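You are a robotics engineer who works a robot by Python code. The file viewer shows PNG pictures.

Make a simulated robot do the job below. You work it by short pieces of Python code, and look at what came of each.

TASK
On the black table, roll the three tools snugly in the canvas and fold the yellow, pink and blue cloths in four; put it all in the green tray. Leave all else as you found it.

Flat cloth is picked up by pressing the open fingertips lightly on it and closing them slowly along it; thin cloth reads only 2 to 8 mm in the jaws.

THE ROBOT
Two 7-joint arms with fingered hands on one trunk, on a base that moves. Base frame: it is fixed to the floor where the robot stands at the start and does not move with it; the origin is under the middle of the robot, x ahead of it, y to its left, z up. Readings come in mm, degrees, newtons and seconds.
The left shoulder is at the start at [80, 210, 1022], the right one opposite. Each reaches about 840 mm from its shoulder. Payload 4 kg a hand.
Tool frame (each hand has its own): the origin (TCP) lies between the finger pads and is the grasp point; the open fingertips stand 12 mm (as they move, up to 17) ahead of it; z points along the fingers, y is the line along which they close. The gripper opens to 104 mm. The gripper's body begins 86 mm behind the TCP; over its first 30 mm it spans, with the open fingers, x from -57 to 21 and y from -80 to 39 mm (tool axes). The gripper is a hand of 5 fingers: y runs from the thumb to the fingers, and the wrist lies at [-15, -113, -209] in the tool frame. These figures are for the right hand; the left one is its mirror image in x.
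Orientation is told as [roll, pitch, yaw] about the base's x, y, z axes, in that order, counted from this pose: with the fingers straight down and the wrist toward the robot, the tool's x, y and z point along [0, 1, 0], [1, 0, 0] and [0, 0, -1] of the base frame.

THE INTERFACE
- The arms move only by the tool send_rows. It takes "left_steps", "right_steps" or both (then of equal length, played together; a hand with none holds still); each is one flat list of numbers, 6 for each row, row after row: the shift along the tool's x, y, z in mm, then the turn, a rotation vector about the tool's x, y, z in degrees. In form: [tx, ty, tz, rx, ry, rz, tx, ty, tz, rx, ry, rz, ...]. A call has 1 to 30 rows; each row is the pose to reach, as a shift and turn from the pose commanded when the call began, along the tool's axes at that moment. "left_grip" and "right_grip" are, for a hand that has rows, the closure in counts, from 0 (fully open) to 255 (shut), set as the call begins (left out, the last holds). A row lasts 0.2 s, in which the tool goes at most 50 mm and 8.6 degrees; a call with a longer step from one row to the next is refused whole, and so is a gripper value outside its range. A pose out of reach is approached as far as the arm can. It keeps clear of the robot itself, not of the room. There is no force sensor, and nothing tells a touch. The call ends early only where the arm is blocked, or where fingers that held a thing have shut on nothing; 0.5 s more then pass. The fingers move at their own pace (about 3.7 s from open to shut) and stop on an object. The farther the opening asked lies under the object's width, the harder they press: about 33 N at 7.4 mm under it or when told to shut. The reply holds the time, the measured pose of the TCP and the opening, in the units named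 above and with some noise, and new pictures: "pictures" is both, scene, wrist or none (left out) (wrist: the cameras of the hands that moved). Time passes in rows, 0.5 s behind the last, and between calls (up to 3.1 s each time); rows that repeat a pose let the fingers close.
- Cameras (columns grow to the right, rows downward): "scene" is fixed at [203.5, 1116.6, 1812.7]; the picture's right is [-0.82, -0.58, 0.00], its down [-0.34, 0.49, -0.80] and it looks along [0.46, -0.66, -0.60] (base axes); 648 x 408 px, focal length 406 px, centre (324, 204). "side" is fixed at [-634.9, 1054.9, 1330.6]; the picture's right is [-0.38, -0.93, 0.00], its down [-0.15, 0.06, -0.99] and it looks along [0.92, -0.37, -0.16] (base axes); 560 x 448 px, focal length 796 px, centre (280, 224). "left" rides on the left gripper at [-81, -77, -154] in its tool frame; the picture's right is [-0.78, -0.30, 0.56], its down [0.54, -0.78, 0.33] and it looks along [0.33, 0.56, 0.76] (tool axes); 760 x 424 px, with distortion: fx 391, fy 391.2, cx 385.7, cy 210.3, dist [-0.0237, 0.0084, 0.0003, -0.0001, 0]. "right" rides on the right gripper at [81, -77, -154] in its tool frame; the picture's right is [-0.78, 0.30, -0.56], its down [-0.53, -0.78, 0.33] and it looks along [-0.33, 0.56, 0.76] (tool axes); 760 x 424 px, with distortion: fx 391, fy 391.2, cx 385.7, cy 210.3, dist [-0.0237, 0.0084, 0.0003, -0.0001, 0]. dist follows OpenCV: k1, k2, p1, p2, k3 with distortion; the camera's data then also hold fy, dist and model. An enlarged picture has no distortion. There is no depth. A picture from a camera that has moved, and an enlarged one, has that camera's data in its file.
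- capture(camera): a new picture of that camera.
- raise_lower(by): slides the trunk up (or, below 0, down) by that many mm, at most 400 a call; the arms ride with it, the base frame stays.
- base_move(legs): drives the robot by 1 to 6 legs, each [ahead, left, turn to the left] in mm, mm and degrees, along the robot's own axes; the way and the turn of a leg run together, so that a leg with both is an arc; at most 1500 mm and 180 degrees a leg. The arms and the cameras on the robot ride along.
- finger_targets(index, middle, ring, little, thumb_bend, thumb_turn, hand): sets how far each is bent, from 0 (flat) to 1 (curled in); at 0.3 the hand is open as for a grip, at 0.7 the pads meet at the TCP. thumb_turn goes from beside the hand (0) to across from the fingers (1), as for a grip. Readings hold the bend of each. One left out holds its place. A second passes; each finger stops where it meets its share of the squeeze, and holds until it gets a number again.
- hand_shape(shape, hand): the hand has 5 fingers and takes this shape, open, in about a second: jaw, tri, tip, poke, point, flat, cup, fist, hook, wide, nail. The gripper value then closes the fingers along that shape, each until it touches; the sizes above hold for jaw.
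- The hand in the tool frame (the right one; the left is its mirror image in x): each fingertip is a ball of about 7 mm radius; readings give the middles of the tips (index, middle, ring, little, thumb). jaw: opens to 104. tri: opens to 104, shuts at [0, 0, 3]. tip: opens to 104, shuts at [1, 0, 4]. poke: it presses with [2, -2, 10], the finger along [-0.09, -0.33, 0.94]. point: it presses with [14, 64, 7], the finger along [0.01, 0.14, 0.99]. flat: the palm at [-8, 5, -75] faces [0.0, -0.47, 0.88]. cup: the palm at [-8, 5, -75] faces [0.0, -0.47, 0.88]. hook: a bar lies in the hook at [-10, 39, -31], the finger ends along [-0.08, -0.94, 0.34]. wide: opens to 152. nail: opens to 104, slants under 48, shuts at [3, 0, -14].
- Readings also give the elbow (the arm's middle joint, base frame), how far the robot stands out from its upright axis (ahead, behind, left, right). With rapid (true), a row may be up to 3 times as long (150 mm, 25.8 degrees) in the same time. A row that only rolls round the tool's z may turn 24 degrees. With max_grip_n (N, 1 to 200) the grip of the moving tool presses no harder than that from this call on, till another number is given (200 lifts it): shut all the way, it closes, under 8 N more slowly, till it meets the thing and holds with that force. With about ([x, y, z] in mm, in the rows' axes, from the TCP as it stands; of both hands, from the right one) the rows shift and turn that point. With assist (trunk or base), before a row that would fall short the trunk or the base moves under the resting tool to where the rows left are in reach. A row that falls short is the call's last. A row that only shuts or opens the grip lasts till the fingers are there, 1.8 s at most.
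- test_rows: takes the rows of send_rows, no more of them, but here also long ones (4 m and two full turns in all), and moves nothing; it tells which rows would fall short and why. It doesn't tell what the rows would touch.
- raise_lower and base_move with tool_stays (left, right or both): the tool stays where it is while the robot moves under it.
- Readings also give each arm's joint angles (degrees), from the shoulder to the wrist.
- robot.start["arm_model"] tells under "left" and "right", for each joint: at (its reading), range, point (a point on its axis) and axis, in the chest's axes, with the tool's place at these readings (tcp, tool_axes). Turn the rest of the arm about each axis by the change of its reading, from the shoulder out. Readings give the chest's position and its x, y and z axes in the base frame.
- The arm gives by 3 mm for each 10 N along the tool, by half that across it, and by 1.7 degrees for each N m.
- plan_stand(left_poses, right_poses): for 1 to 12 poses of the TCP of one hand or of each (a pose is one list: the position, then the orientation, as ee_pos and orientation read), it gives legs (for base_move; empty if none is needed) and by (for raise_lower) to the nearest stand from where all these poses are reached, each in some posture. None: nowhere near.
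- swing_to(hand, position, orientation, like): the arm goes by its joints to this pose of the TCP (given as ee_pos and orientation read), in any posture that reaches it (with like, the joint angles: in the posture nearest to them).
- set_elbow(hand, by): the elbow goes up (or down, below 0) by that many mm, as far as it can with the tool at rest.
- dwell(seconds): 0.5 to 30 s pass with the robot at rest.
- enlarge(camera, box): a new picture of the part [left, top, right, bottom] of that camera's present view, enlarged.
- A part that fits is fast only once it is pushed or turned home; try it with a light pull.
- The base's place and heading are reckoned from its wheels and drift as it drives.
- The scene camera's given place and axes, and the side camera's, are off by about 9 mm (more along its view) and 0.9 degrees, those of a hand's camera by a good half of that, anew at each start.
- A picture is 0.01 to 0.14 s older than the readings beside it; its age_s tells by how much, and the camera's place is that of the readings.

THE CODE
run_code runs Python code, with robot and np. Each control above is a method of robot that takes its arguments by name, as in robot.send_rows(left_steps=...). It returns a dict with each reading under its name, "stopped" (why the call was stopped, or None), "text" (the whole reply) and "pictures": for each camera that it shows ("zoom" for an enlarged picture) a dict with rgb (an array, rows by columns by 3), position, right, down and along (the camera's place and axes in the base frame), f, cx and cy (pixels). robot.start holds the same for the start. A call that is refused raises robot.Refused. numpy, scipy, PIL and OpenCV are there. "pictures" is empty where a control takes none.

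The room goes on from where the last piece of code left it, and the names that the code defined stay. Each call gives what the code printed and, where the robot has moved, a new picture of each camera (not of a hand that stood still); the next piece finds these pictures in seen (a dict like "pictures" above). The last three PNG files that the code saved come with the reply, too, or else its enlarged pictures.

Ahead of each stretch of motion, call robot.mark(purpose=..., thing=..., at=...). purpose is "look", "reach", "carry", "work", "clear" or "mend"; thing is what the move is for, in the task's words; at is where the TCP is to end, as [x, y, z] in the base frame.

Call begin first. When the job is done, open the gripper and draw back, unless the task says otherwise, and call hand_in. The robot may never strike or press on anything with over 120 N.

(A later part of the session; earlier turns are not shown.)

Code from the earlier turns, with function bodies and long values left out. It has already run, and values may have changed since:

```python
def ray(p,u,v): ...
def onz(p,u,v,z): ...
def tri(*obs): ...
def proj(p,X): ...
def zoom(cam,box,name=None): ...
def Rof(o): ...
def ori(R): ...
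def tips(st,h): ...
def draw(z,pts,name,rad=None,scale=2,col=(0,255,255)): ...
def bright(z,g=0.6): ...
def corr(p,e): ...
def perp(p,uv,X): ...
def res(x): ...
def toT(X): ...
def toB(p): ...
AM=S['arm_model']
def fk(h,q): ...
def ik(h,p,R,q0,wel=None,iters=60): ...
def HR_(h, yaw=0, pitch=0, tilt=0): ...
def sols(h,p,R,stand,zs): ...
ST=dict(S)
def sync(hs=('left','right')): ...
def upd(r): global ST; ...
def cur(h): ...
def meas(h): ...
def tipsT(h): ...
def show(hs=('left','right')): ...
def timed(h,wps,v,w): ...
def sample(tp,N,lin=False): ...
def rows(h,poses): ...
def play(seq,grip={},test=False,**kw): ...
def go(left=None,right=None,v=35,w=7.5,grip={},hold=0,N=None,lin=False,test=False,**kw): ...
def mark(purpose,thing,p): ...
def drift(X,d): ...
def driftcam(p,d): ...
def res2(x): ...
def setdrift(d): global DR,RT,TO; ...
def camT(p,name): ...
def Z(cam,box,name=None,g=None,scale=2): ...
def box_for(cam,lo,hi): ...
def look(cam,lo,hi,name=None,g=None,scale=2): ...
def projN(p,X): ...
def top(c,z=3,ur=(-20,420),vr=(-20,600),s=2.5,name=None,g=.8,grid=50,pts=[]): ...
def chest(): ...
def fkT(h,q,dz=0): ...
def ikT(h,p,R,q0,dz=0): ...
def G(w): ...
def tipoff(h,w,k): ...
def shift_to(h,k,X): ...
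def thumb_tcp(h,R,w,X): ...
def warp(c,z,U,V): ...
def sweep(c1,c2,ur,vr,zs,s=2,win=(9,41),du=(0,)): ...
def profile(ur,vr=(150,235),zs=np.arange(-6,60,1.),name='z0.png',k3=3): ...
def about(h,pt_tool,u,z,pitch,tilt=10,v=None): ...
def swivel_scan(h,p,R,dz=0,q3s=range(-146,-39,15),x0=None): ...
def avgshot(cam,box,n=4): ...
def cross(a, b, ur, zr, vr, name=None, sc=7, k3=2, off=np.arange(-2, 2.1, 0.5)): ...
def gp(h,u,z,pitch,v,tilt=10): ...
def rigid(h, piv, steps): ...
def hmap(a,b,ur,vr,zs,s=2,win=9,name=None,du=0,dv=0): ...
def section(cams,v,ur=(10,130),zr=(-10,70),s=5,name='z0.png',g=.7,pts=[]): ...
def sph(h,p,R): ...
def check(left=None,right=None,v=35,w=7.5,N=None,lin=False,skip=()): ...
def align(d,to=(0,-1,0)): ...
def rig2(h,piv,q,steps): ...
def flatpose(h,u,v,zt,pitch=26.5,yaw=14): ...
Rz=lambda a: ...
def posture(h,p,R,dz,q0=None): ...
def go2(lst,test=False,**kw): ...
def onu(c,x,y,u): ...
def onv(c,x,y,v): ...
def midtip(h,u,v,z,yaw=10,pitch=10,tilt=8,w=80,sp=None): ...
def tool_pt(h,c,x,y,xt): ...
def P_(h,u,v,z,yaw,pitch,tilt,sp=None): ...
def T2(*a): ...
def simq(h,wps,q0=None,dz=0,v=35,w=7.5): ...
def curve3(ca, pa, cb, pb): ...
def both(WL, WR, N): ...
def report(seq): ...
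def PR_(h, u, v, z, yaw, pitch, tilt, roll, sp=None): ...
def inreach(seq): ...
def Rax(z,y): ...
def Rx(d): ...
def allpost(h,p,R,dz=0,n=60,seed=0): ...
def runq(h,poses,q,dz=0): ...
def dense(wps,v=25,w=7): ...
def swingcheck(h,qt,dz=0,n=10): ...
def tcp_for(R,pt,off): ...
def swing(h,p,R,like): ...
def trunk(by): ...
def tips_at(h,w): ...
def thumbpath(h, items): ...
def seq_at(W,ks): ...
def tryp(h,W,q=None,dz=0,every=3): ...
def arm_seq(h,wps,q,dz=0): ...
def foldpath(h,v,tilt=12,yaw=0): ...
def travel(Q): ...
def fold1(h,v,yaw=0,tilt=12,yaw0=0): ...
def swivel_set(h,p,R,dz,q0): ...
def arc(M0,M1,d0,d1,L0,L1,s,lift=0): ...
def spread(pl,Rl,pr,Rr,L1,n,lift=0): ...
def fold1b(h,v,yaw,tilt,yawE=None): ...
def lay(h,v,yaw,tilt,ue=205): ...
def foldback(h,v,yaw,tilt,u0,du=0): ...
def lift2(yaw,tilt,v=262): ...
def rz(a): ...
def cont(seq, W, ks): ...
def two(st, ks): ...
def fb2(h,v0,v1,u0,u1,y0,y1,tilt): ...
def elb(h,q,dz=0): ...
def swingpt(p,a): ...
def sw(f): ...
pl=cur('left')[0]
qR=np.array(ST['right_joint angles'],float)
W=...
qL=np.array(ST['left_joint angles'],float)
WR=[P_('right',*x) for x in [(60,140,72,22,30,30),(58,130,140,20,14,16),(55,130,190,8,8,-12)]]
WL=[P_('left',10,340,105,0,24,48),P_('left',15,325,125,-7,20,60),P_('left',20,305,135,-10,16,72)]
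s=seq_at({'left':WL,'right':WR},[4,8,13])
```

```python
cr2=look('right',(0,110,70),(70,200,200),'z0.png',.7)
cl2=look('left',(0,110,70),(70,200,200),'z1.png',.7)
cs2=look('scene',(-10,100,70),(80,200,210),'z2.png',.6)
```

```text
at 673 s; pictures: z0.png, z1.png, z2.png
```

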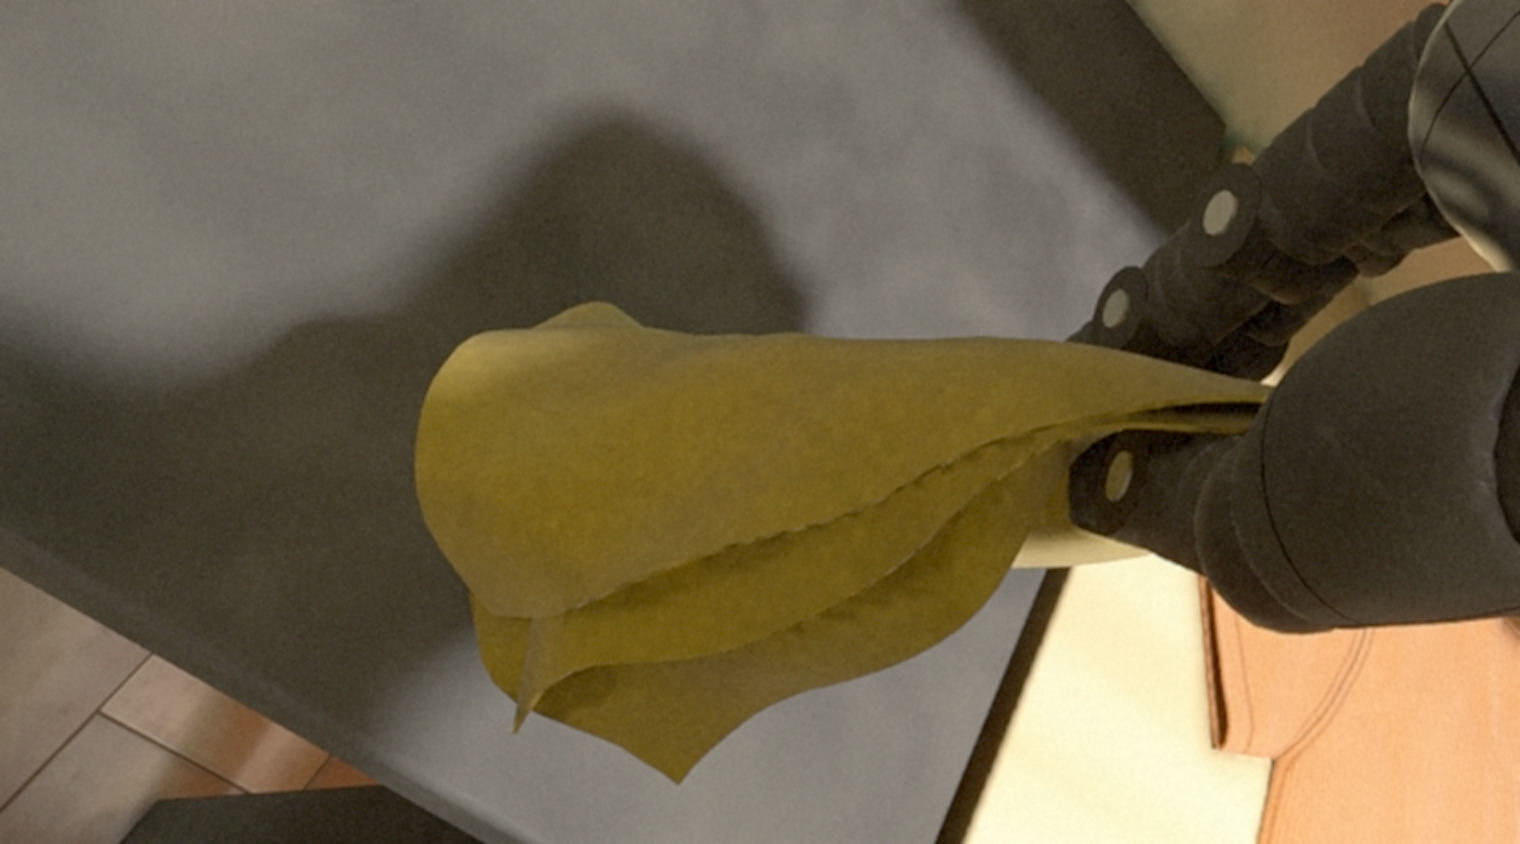

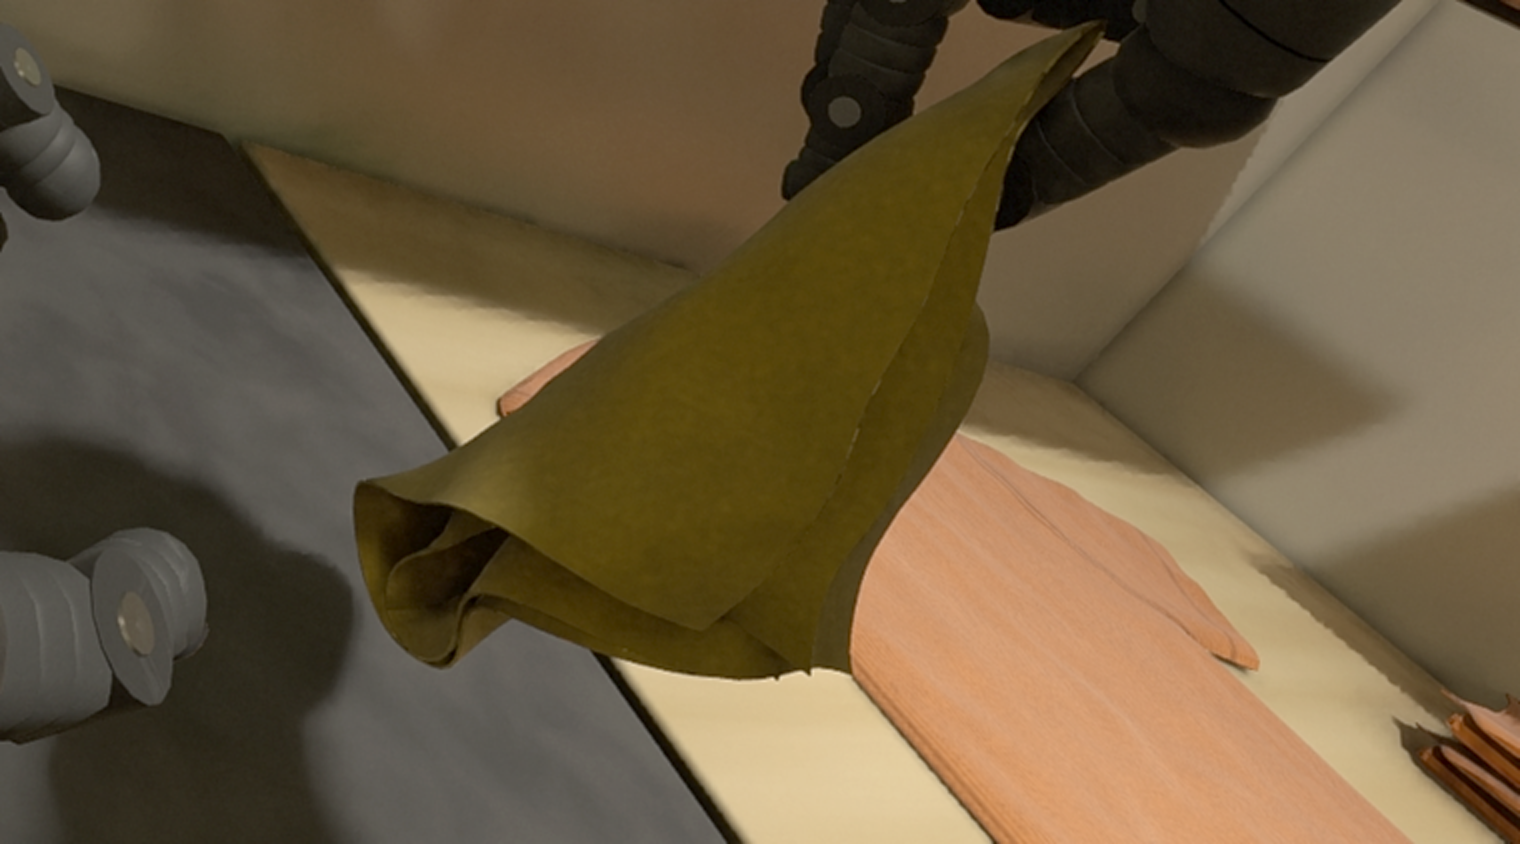

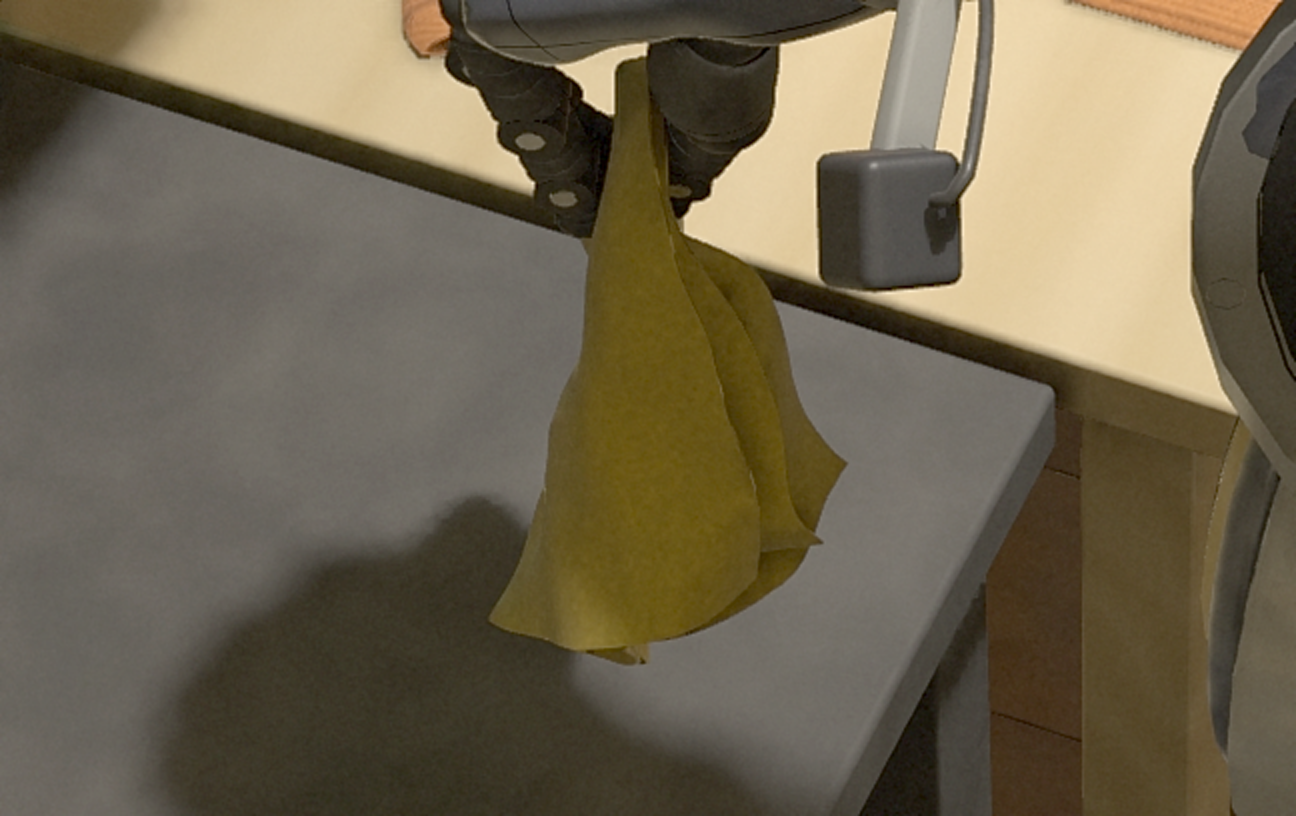

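```python
print('L12',T2((cr2,679,783),(cs2,846,463)),T2((cr2,679,783),(cl2,850,670)))
print('L3',T2((cr2,515,733),(cs2,821,543),(cl2,810,673)))
print('L4',T2((cl2,705,628),(cs2,755,580)))
print('near edge L12',np.array(curve3(cr2,[(715,745),(760,708),(820,688),(900,660),(980,607),(1015,565)],cs2,[(846,463),(820,425),(797,385),(783,335),(768,285),(745,258),(700,245)])))
print('side edge L12',np.array(curve3(cr2,[(620,745),(570,725),(530,710),(490,675),(475,620)],cs2,[(846,463),(830,495),(815,530),(800,562),(760,595),(715,622)])))
print('far-left',T2((cl2,360,483),(cs2,492,620)),T2((cl2,440,665),(cs2,640,662)))
```

```text
L12 (array([ -5. , 137.4, 123.2]), [0.4, 0.4]) (array([ -2.7, 136.6, 120.3]), [1.3, 1.3])
L3 (array([-10.4, 164.1, 126.6]), [0.7, 1.0, 1.6])
L4 (array([  1. , 176.6, 122.8]), [1.2, 1.2])
near edge L12 [[ -3.1 144.1 141.8   0. ]
 [  0.1 146.7 154.2   0.1]
 [  5.2 142.3 158.7   0. ]
 [  9.4 140.  171.1   0.1]
 [ 13.1 143.3 189.3   0. ]
 [ 23.4 138.2 185.2   0. ]]
side edge L12 [[ -0.7 142.8 107.6   0. ]
 [ -3.8 154.  114.4   0. ]
 [ -6.6 162.6 121.2   0. ]
 [ -5.6 170.4 121.5   0. ]
 [  1.1 175.2 114.3   0. ]]
far-left (array([ 67.5, 185.6,  86.5]), [1.2, 1.2]) (array([ 36. , 172.3,  70.4]), [1.2, 1.2])
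at 673 s; pictures: none, as the robot has not moved
```

```python
qR=np.array(ST['right_joint angles'],float);qL=np.array(ST['left_joint angles'],float)
for p in ((70,110,200),(90,70,200),(110,110,200)):
  for yaw,pit,tilt in ((15,10,-50),(30,10,-55),(30,0,-65),(40,10,-70),(20,20,-65)):
    W=[P_('right',*p,yaw,pit,tilt)]
    m,q2,Q=arm_seq('right',[cur('right')]+W,qR);print(p,yaw,pit,tilt,m,q2,elb('right',q2),fkT('right',q2,0)[2][5].round(),inreach(seq_at({'right':W},[14])))
```

```text
(70, 110, 200) 15 10 -50 (25, np.float64(0.0), 244, 6) [-45.   3.  -9. 103. -65. -89.  17.] [-264.  -13.  222.] [-100.  218.  324.] True
(70, 110, 200) 30 10 -55 (28, np.float64(0.0), 242, 5) [-46.  -7.  -8. 109. -65. -74.  11.] [-300.  -50.  227.] [-130.  184.  309.] True
(70, 110, 200) 30 0 -65 (29, np.float64(0.0), 243, 4) [-46.  -2. -10. 103. -68. -82.   0.] [-281.  -32.  223.] [-120.  210.  300.] True
(70, 110, 200) 40 10 -70 (28, np.float64(0.0), 242, 5) [-49. -13.  -7. 104. -80. -67.  14.] [-317.  -75.  234.] [-151.  174.  260.] True
(70, 110, 200) 20 20 -65 (27, np.float64(0.0), 243, 7) [-48.  -0. -12.  93. -84. -87.  28.] [-273.  -25.  222.] [-126.  235.  258.] True
(90, 70, 200) 15 10 -50 (29, np.float64(0.0), 243, 5) [-41.  -0.  -4. 106. -62. -81.  13.] [-277.  -22.  222.] [-79. 180. 324.] True
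(90, 70, 200) 30 10 -55 (28, np.float64(0.0), 241, 4) [-42. -10.  -2. 112. -62. -66.   7.] [-315.  -57.  230.] [-109.  145.  312.] True
(90, 70, 200) 30 0 -65 (28, np.float64(0.0), 243, 3) [-43.  -5.  -4. 106. -66. -73.  -3.] [-295.  -40.  225.] [-99. 173. 302.] True
(90, 70, 200) 40 10 -70 (28, np.float64(0.0), 241, 5) [-46. -17.  -0. 107. -78. -57.  13.] [-336.  -85.  241.] [-130.  132.  261.] True
(90, 70, 200) 20 20 -65 (29, np.float64(0.0), 243, 7) [-45.  -4.  -6.  97. -84. -79.  27.] [-290.  -38.  224.] [-104.  195.  260.] True
(110, 110, 200) 15 10 -50 (29, np.float64(0.0), 245, 5) [-42.   8.  -7.  98. -62. -84.  14.] [-245.    5.  222.] [-62. 221. 324.] True
(110, 110, 200) 30 10 -55 (29, np.float64(0.0), 243, 4) [-42.  -2.  -5. 105. -62. -69.   7.] [-284.  -30.  223.] [-90. 182. 310.] True
(110, 110, 200) 30 0 -65 (29, np.float64(0.0), 244, 4) [-42.   3.  -8.  99. -66. -77.  -2.] [-264.  -13.  222.] [-81. 211. 304.] True
(110, 110, 200) 40 10 -70 (29, np.float64(0.0), 242, 5) [-45.  -8.  -4. 101. -78. -60.  11.] [-305.  -53.  228.] [-111.  174.  264.] True
(110, 110, 200) 20 20 -65 (30, np.float64(0.0), 244, 7) [-45.   4.  -9.  89. -82. -82.  27.] [-260.   -9.  222.] [-87. 234. 257.] True
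at 673 s; pictures: scene, side
```

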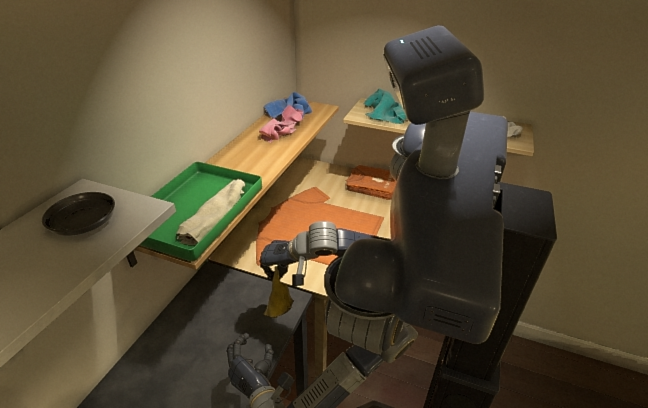

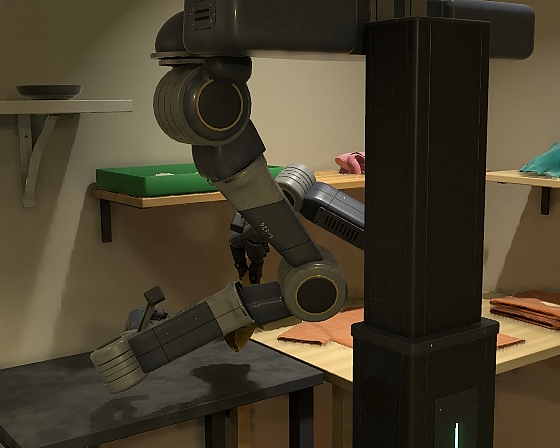

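```python
WR=[P_('right',80,80,215,12,-2,-58)];WL=[P_('left',25,300,115,-5,12,76)]
s=seq_at({'left':WL,'right':WR},[10]);report(s)
if inreach(s):
    mark('mend','yellow cloth',WR[-1][0]);play(s)
show()
cs2=look('scene',(10,20,60),(130,170,250),'z0.png',.6)
cl2=look('left',(20,30,70),(120,160,240),'z1.png',.7)
cr2=look('right',(20,30,70),(120,160,230),'z2.png',.7)
cd2=look('side',(10,0,60),(130,190,250),None,.8)
```

```text
rows 10 span 193 248 {}
left t 675.1 pos [ 25.7 300.6 114.7] err [ 0.7  0.6 -0.3] rot err [-0.   0.2  0.1] open 45.0 elbow [-289.  286.  251.] q [ 84. -22. -32.  80.  71. -92. -46.]
right t 675.1 pos [ 81.   80.5 215.2] err [1.  0.5 0.2] rot err [-0.2 -0.2 -0.1] open 0.0 elbow [-239.   11.  223.] q [-41.  10.  -8. 100. -63. -96.   0.]
at 676 s; pictures: scene, right, left, side, z0.png, z1.png, z2.png
```

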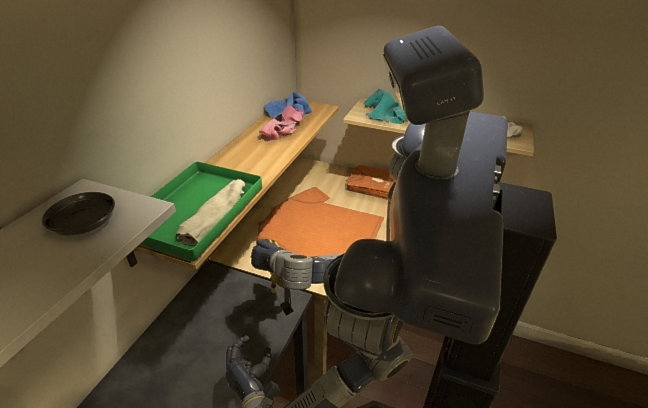

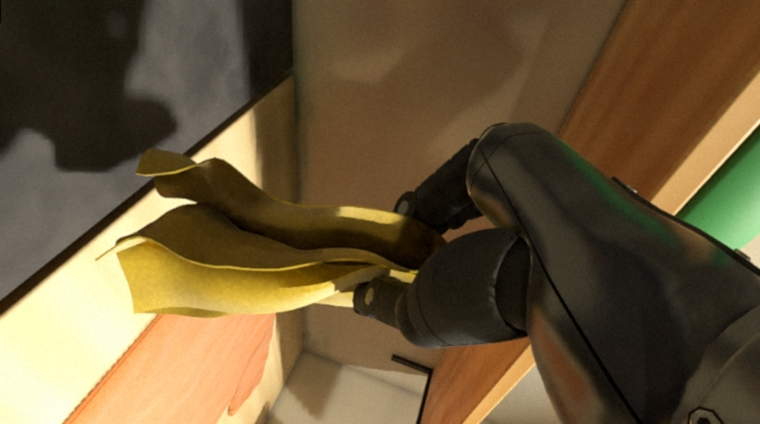

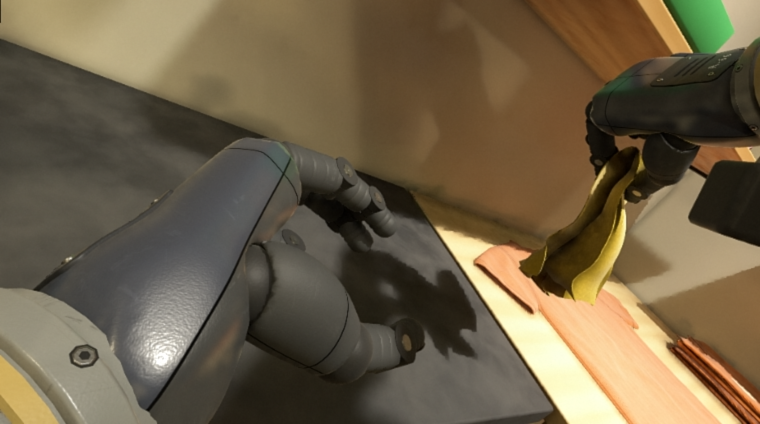

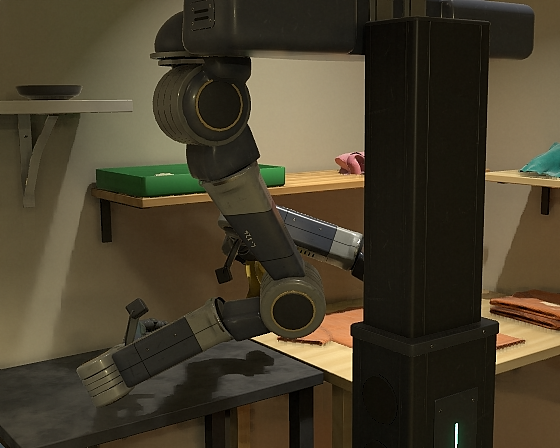

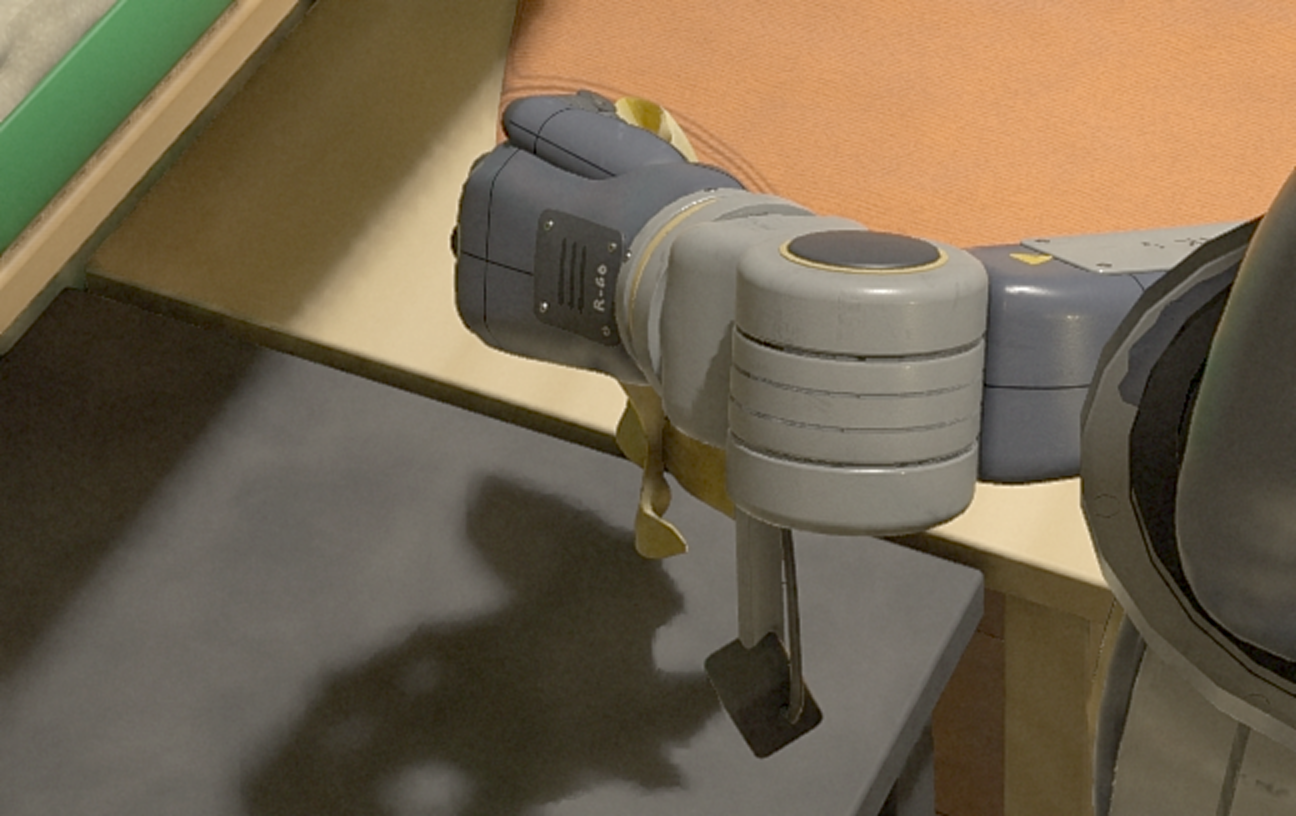

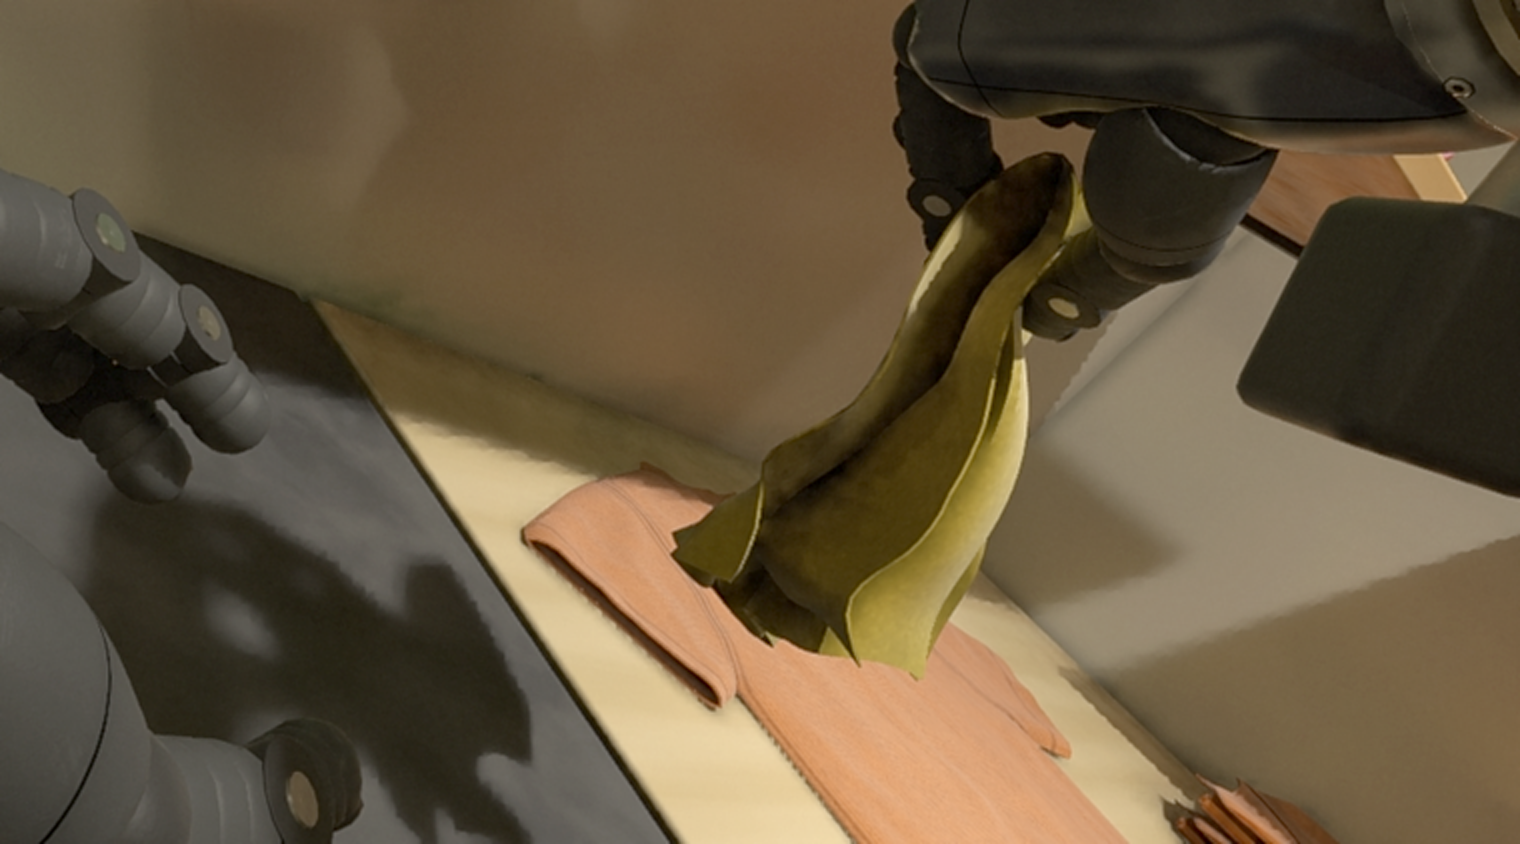

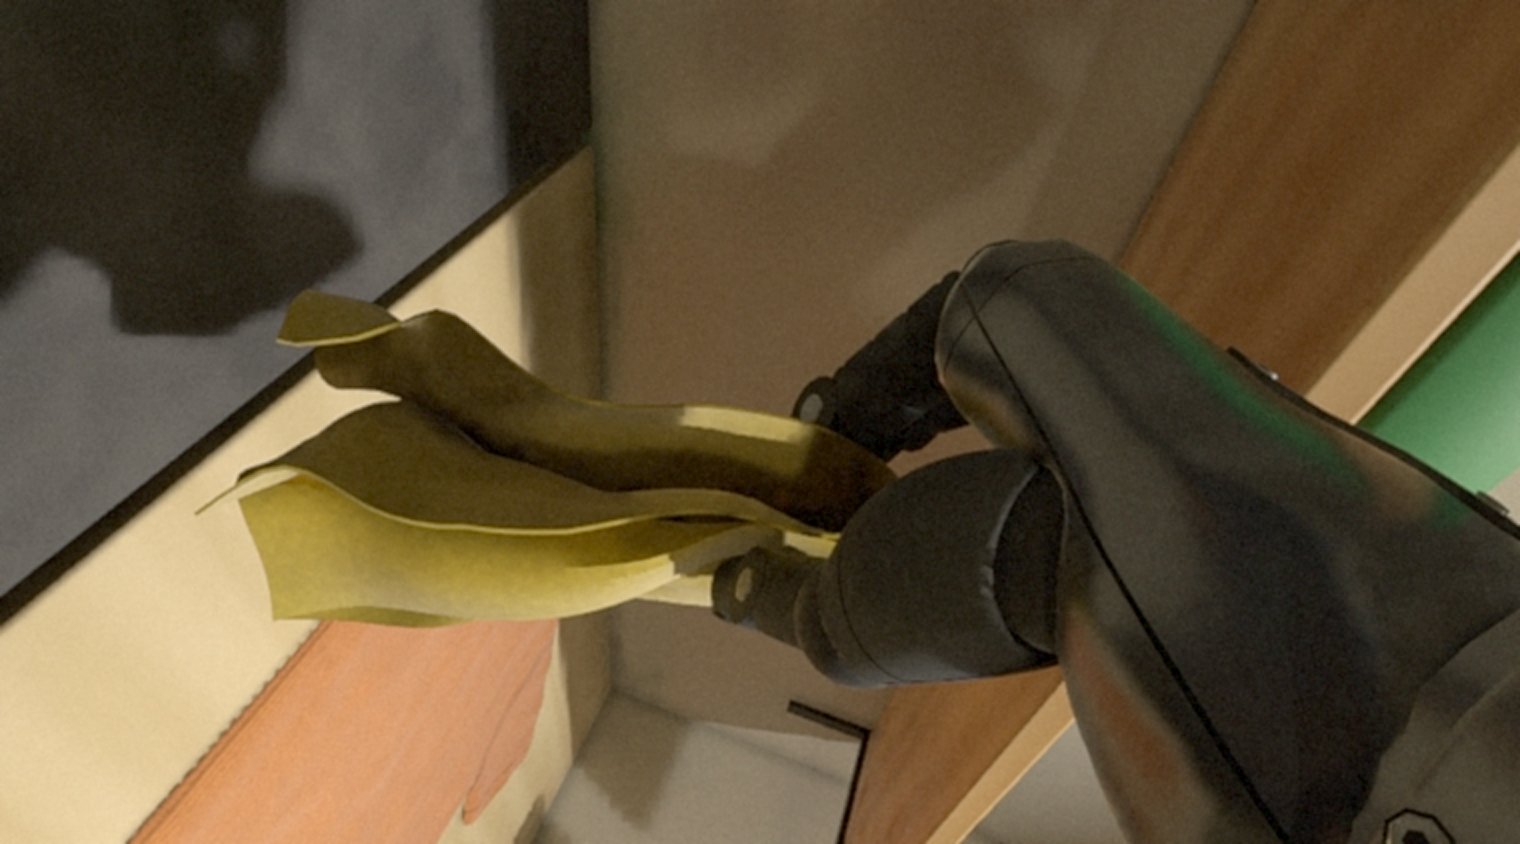

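```python
print('L12',T2((cl2,920,678),(cr2,273,618)),'L3',T2((cl2,860,665),(cr2,197,513)),'L4',T2((cl2,722,582),(cr2,277,342),(cs2,686,550)))
print('L12 near edge',np.array(curve3(cr2,[(300,618),(350,621),(420,627),(520,620),(600,610)],cl2,[(920,678),(930,640),(945,600),(985,545),(1010,490),(1025,440),(1025,370)])))
print('L12 hem',np.array(curve3(cr2,[(265,570),(255,535),(240,500)],cl2,[(920,678),(900,668),(880,662),(860,660),(835,655)])))
print('L3 near edge',np.array(curve3(cr2,[(240,480),(280,466),(330,485),(400,520),(500,530),(600,527),(680,512)],cl2,[(860,665),(850,630),(850,600),(880,570),(930,520),(970,450),(992,390),(1000,335)])))
cl3=look('left',(20,50,80),(100,130,170),'z1.png',.7)
cr3=look('right',(20,50,80),(100,130,170),'z2.png',.7)
```

```text
L12 (array([ 28. ,  73.5, 123.6]), [1.2, 1.2]) L3 (array([ 25.4, 113.3, 125.5]), [1.2, 1.2]) L4 (array([ 57.4, 122.1, 115.8]), [3.0, 0.9, 3.6])
L12 near edge [[ 33.6  60.7 120.2   0.1]
 [ 41.6  48.7 123.4   0. ]
 [ 53.5  31.6 130.8   0. ]
 [ 50.7  62.4 166.    0. ]
 [ 57.   68.4 183.6   0. ]]
L12 hem [[ 29.1  88.8 125.4   0. ]
 [ 31.8  96.2 123.6   0. ]
 [ 33.5 104.1 121.7   0. ]]
L3 near edge [[ 31.  116.4 129.2   0. ]
 [ 35.7 117.2 133.4   0. ]
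 [ 43.6 103.  132.8   0. ]
 [ 50.7  86.7 139.5   0. ]
 [ 47.3 102.9 168.2   0. ]
 [ 53.  106.6 186.7   0.1]
 [ 60.5 109.5 200.1   0.1]]
at 676 s; pictures: z1.png, z2.png
```

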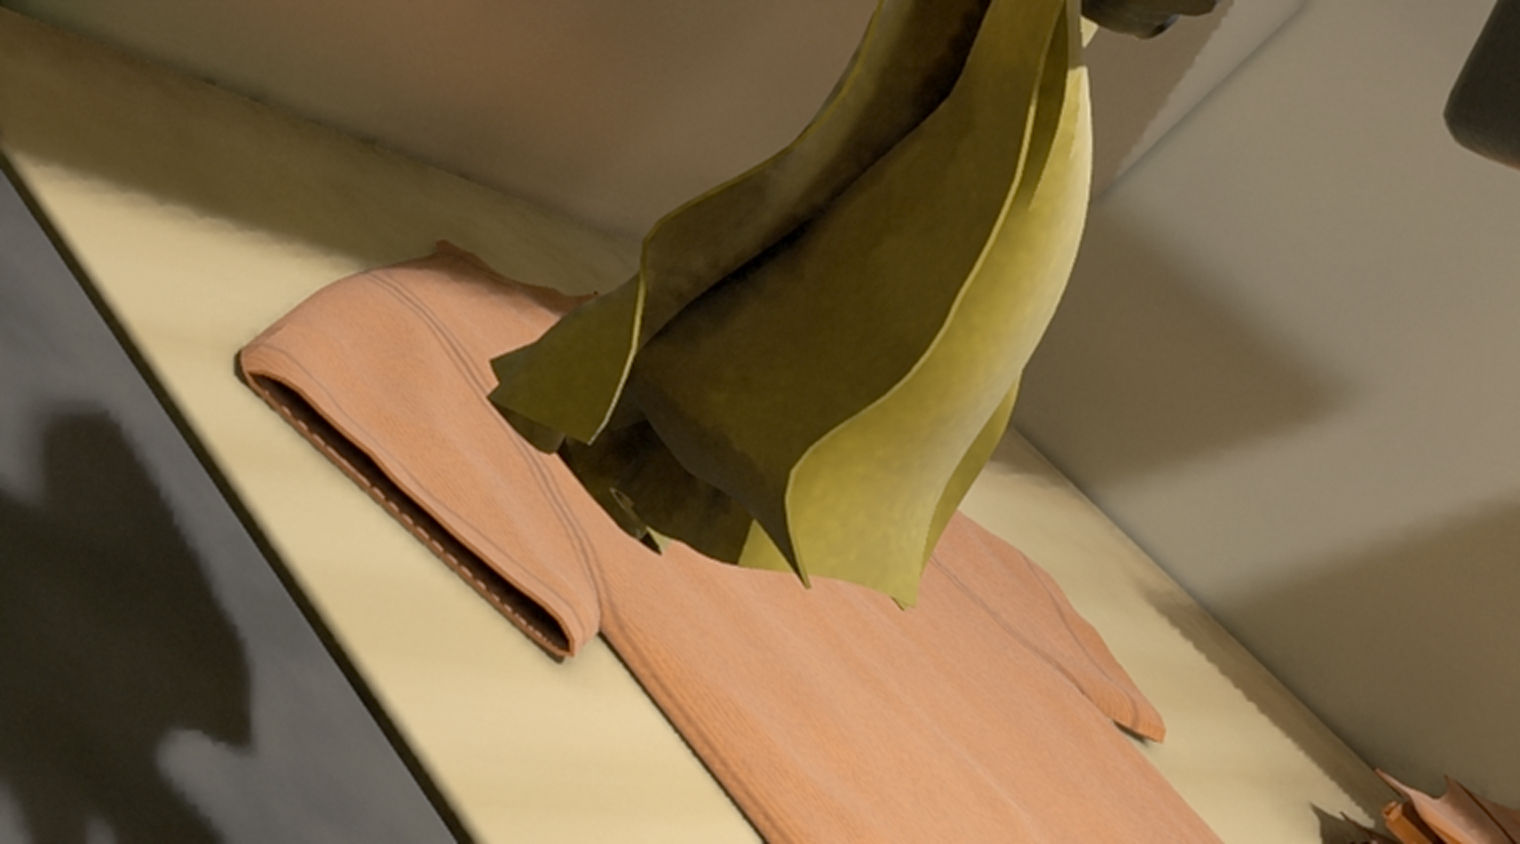

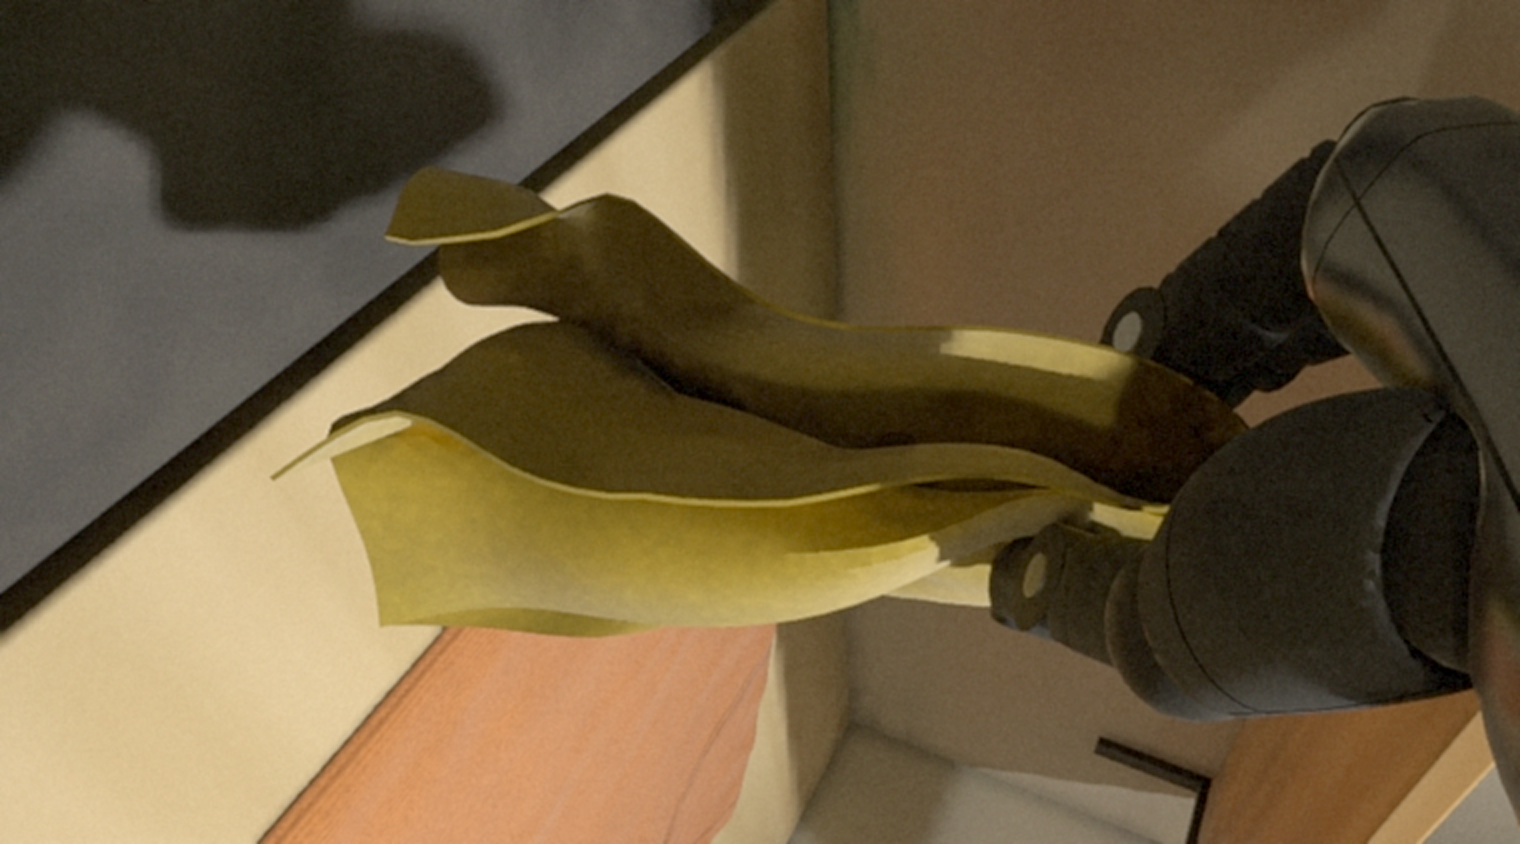

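```python
cs3=look('scene',(40,85,95),(95,135,165),'z0.png',.6)
print('corner',T2((cl3,590,443),(cr3,387,238)))
print('near edge',np.array(curve3(cr3,[(430,243),(480,238),(555,215),(610,195),(700,260),(820,322),(1000,330)],cl3,[(590,443),(610,410),(625,375),(637,335),(641,280),(645,240),(700,195),(790,145),(840,75),(885,0)])))
print('hem',np.array(curve3(cr3,[(397,210),(410,185),(432,168),(480,175)],cl3,[(590,443),(540,422),(490,398),(497,380),(493,358),(540,330),(585,300)])))
```

```text
corner (array([ 56.5, 125.9, 118.7]), [0.9, 0.9])
near edge [[ 59.9 122.4 120.6   0. ]
 [ 60.8 125.9 129.1   0. ]
 [ 64.3 131.5 139.8   0. ]
 [ 67.7 134.9 146.5   0. ]
 [ 75.8 119.8 153.3   0. ]
 [ 73.  118.1 174.5   0. ]
 [ 78.2 120.4 196.    4.4]]
hem [[ 58.4 128.7 118.7   0. ]
 [ 63.6 128.6 116.2   0. ]
 [ 70.9 125.7 112.6   0. ]
 [ 79.4 118.6 111.9   0. ]]
at 676 s; pictures: z0.png
```

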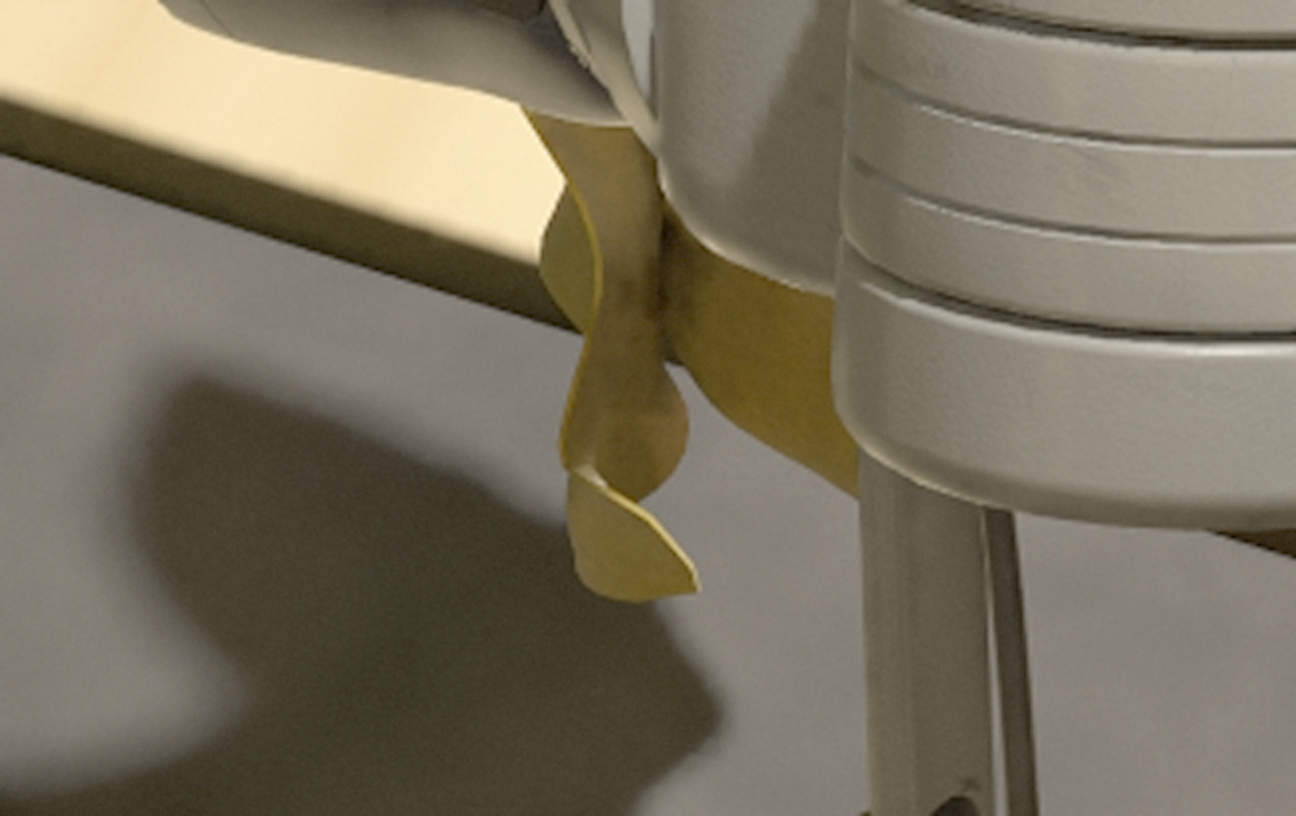

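```python
qL=np.array(ST['left_joint angles'],float)
pc=np.array([74,118,132.])
for yaw,tilt in ((-40,105),(-35,100),(-30,105),(-35,112)):
    R=HR_('left',yaw,0,tilt)
    W=[(pc-110*R[:,2]+[0,25,0],HR_('left',yaw*.8,3,tilt-6)),(pc-50*R[:,2],R),(pc,R)]
    m,q2,Q=arm_seq('left',[cur('left')]+W,qL);print(yaw,tilt,m,q2,elb('left',q2),fkT('left',q2,0)[2][5].round())
    s=seq_at({'left':W},[6,9,12]);print(inreach(s));s['right']=[cur('right')]*12;report(s)
print(fkT('right',np.array(ST['right_joint angles']),0)[2][5].round())
```

```text
-40 105 (8, np.float64(0.0), 183, 4) [ 99. -51. -23.  52.  83. -85. -76.] [-234.  170.  348.] [-140.  199.   64.]
True
rows 12 span 91 246 {'hands': (46, 11, (0, 0)), 'ltable': (39, 5, 8)}
-35 100 (10, np.float64(0.0), 182, 4) [ 96. -53. -25.  60.  80. -80. -71.] [-246.  163.  356.] [-138.  217.   81.]
True
rows 12 span 91 245 {'hands': (26, 11, (0, 0))}
-30 105 (10, np.float64(0.0), 184, 3) [ 96. -47. -31.  55.  81. -82. -66.] [-250.  182.  331.] [-123.  233.   63.]
True
rows 12 span 91 247 {'ltable': (39, 5, 8), 'hands': (29, 11, (0, 0))}
-35 112 (6, np.float64(0.0), 185, 5) [100. -44. -30.  43.  86. -88. -72.] [-236.  193.  319.] [-127.  208.   39.]
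True
rows 12 span 91 247 {'ltable': (21, 5, 8), 'hands': (53, 11, (0, 0))}
[-63. 223. 342.]
at 676 s; pictures: scene, side
```

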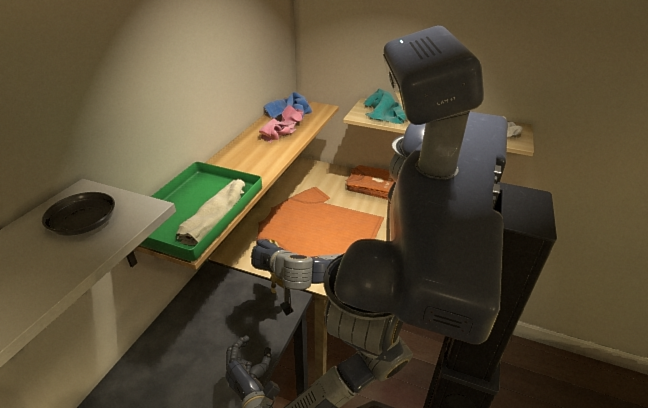

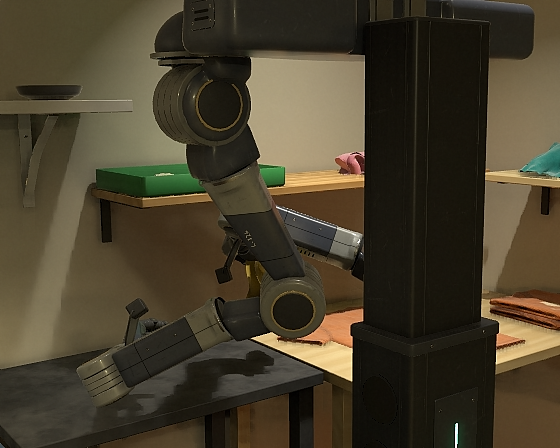

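```python
Rp=HR_('left',-36,0,104)
hold=[P_('left',70,190,190,-20,8,75),P_('left',60,240,250,-5,14,45),P_('left',65,255,300,5,12,22)]
for q in allpost('left',pc,Rp,0,n=40):
    el=elb('left',q)
    if el[1]<230: continue
    m,q2,Q=arm_seq('left',[(pc,Rp)]+hold,q)
    lo,hi=np.array(AM['left']['range']).T
    print(q.round(),el,int(min((q-lo).min(),(hi-q).min())),'->',m,q2,elb('left',q2))
```

```text
[ 21.  10. -97.  55.  69.  68.  55.] [-223.  451.  228.] 46 -> (2, np.float64(26.1), 359, 27) [  28.  122. -145.  131.  162.   46.   -4.] [-56. 539. 696.]
[ -57.    0.   -0.   55. -133.  -60. -119.] [-276.  427.  223.] 31 -> (2, np.float64(16.3), 234, 56) [-105.  -14.   87.  133. -162.   75. -150.] [-267.  489.  232.]
[-73.   0.  16.  55.  47.  60.  61.] [-277.  427.  223.] 34 -> (14, np.float64(0.0), 223, 13) [-38.   7.  23. 132.   8. -86.  17.] [-256.  395.  223.]
[-36.   0. -22.  55.  48.  60.  61.] [-275.  428.  223.] 52 -> (14, np.float64(0.0), 229, 14) [-62.   9.  49. 132.   7. -87.  13.] [-263.  375.  224.]
[ -83.    0.   26.   55. -133.  -60. -119.] [-277.  427.  223.] 24 -> (2, np.float64(16.3), 216, 72) [-105.  -14.   87.  133. -162.   75. -150.] [-267.  489.  232.]
[ -11.    1.  -48.   55. -132.  -60. -120.] [-274.  429.  223.] 32 -> (2, np.float64(16.3), 201, 35) [-105.  -14.   87.  133. -162.   75. -150.] [-267.  489.  232.]
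[  22.    3.  -85.   55. -126.  -62. -121.] [-262.  436.  223.] 38 -> (2, np.float64(16.3), 189, 38) [-105.  -14.   87.  133. -162.   75. -150.] [-267.  489.  232.]
[  -4.   35. -126.   55.  -58.  -94. -123.] [-86. 416. 282.] 20 -> (2, np.float64(44.0), 442, 13) [  32.  122. -145.  127.  -30.  -38. -170.] [-65. 554. 696.]
[-14.   1. -44.  55.  48.  60.  60.] [-274.  429.  223.] 52 -> (2, np.float64(0.0), 205, 39) [-76.  14.  65. 132.   5. -87.   8.] [-268.  346.  230.]
[ 50. -16. -75.  55.   5.  53.  78.] [-338.  355.  237.] 49 -> (2, np.float64(0.1), 135, 39) [-76.  14.  65. 132.   5. -87.   8.] [-268.  346.  230.]
[ 60. -26. -65.  55. -21.  54.  90.] [-351.  302.  256.] 40 -> (2, np.float64(28.7), 87, 28) [  90.  -20.  -86.  132. -162.   86.  170.] [-285.  308.  241.]
[ 42.  -3. -93.  55.  40.  58.  63.] [-292.  416.  223.] 52 -> (2, np.float64(26.1), 319, 35) [  28.  122. -145.  131.  162.   46.   -4.] [-56. 539. 696.]
at 676 s; pictures: none, as the robot has not moved
```

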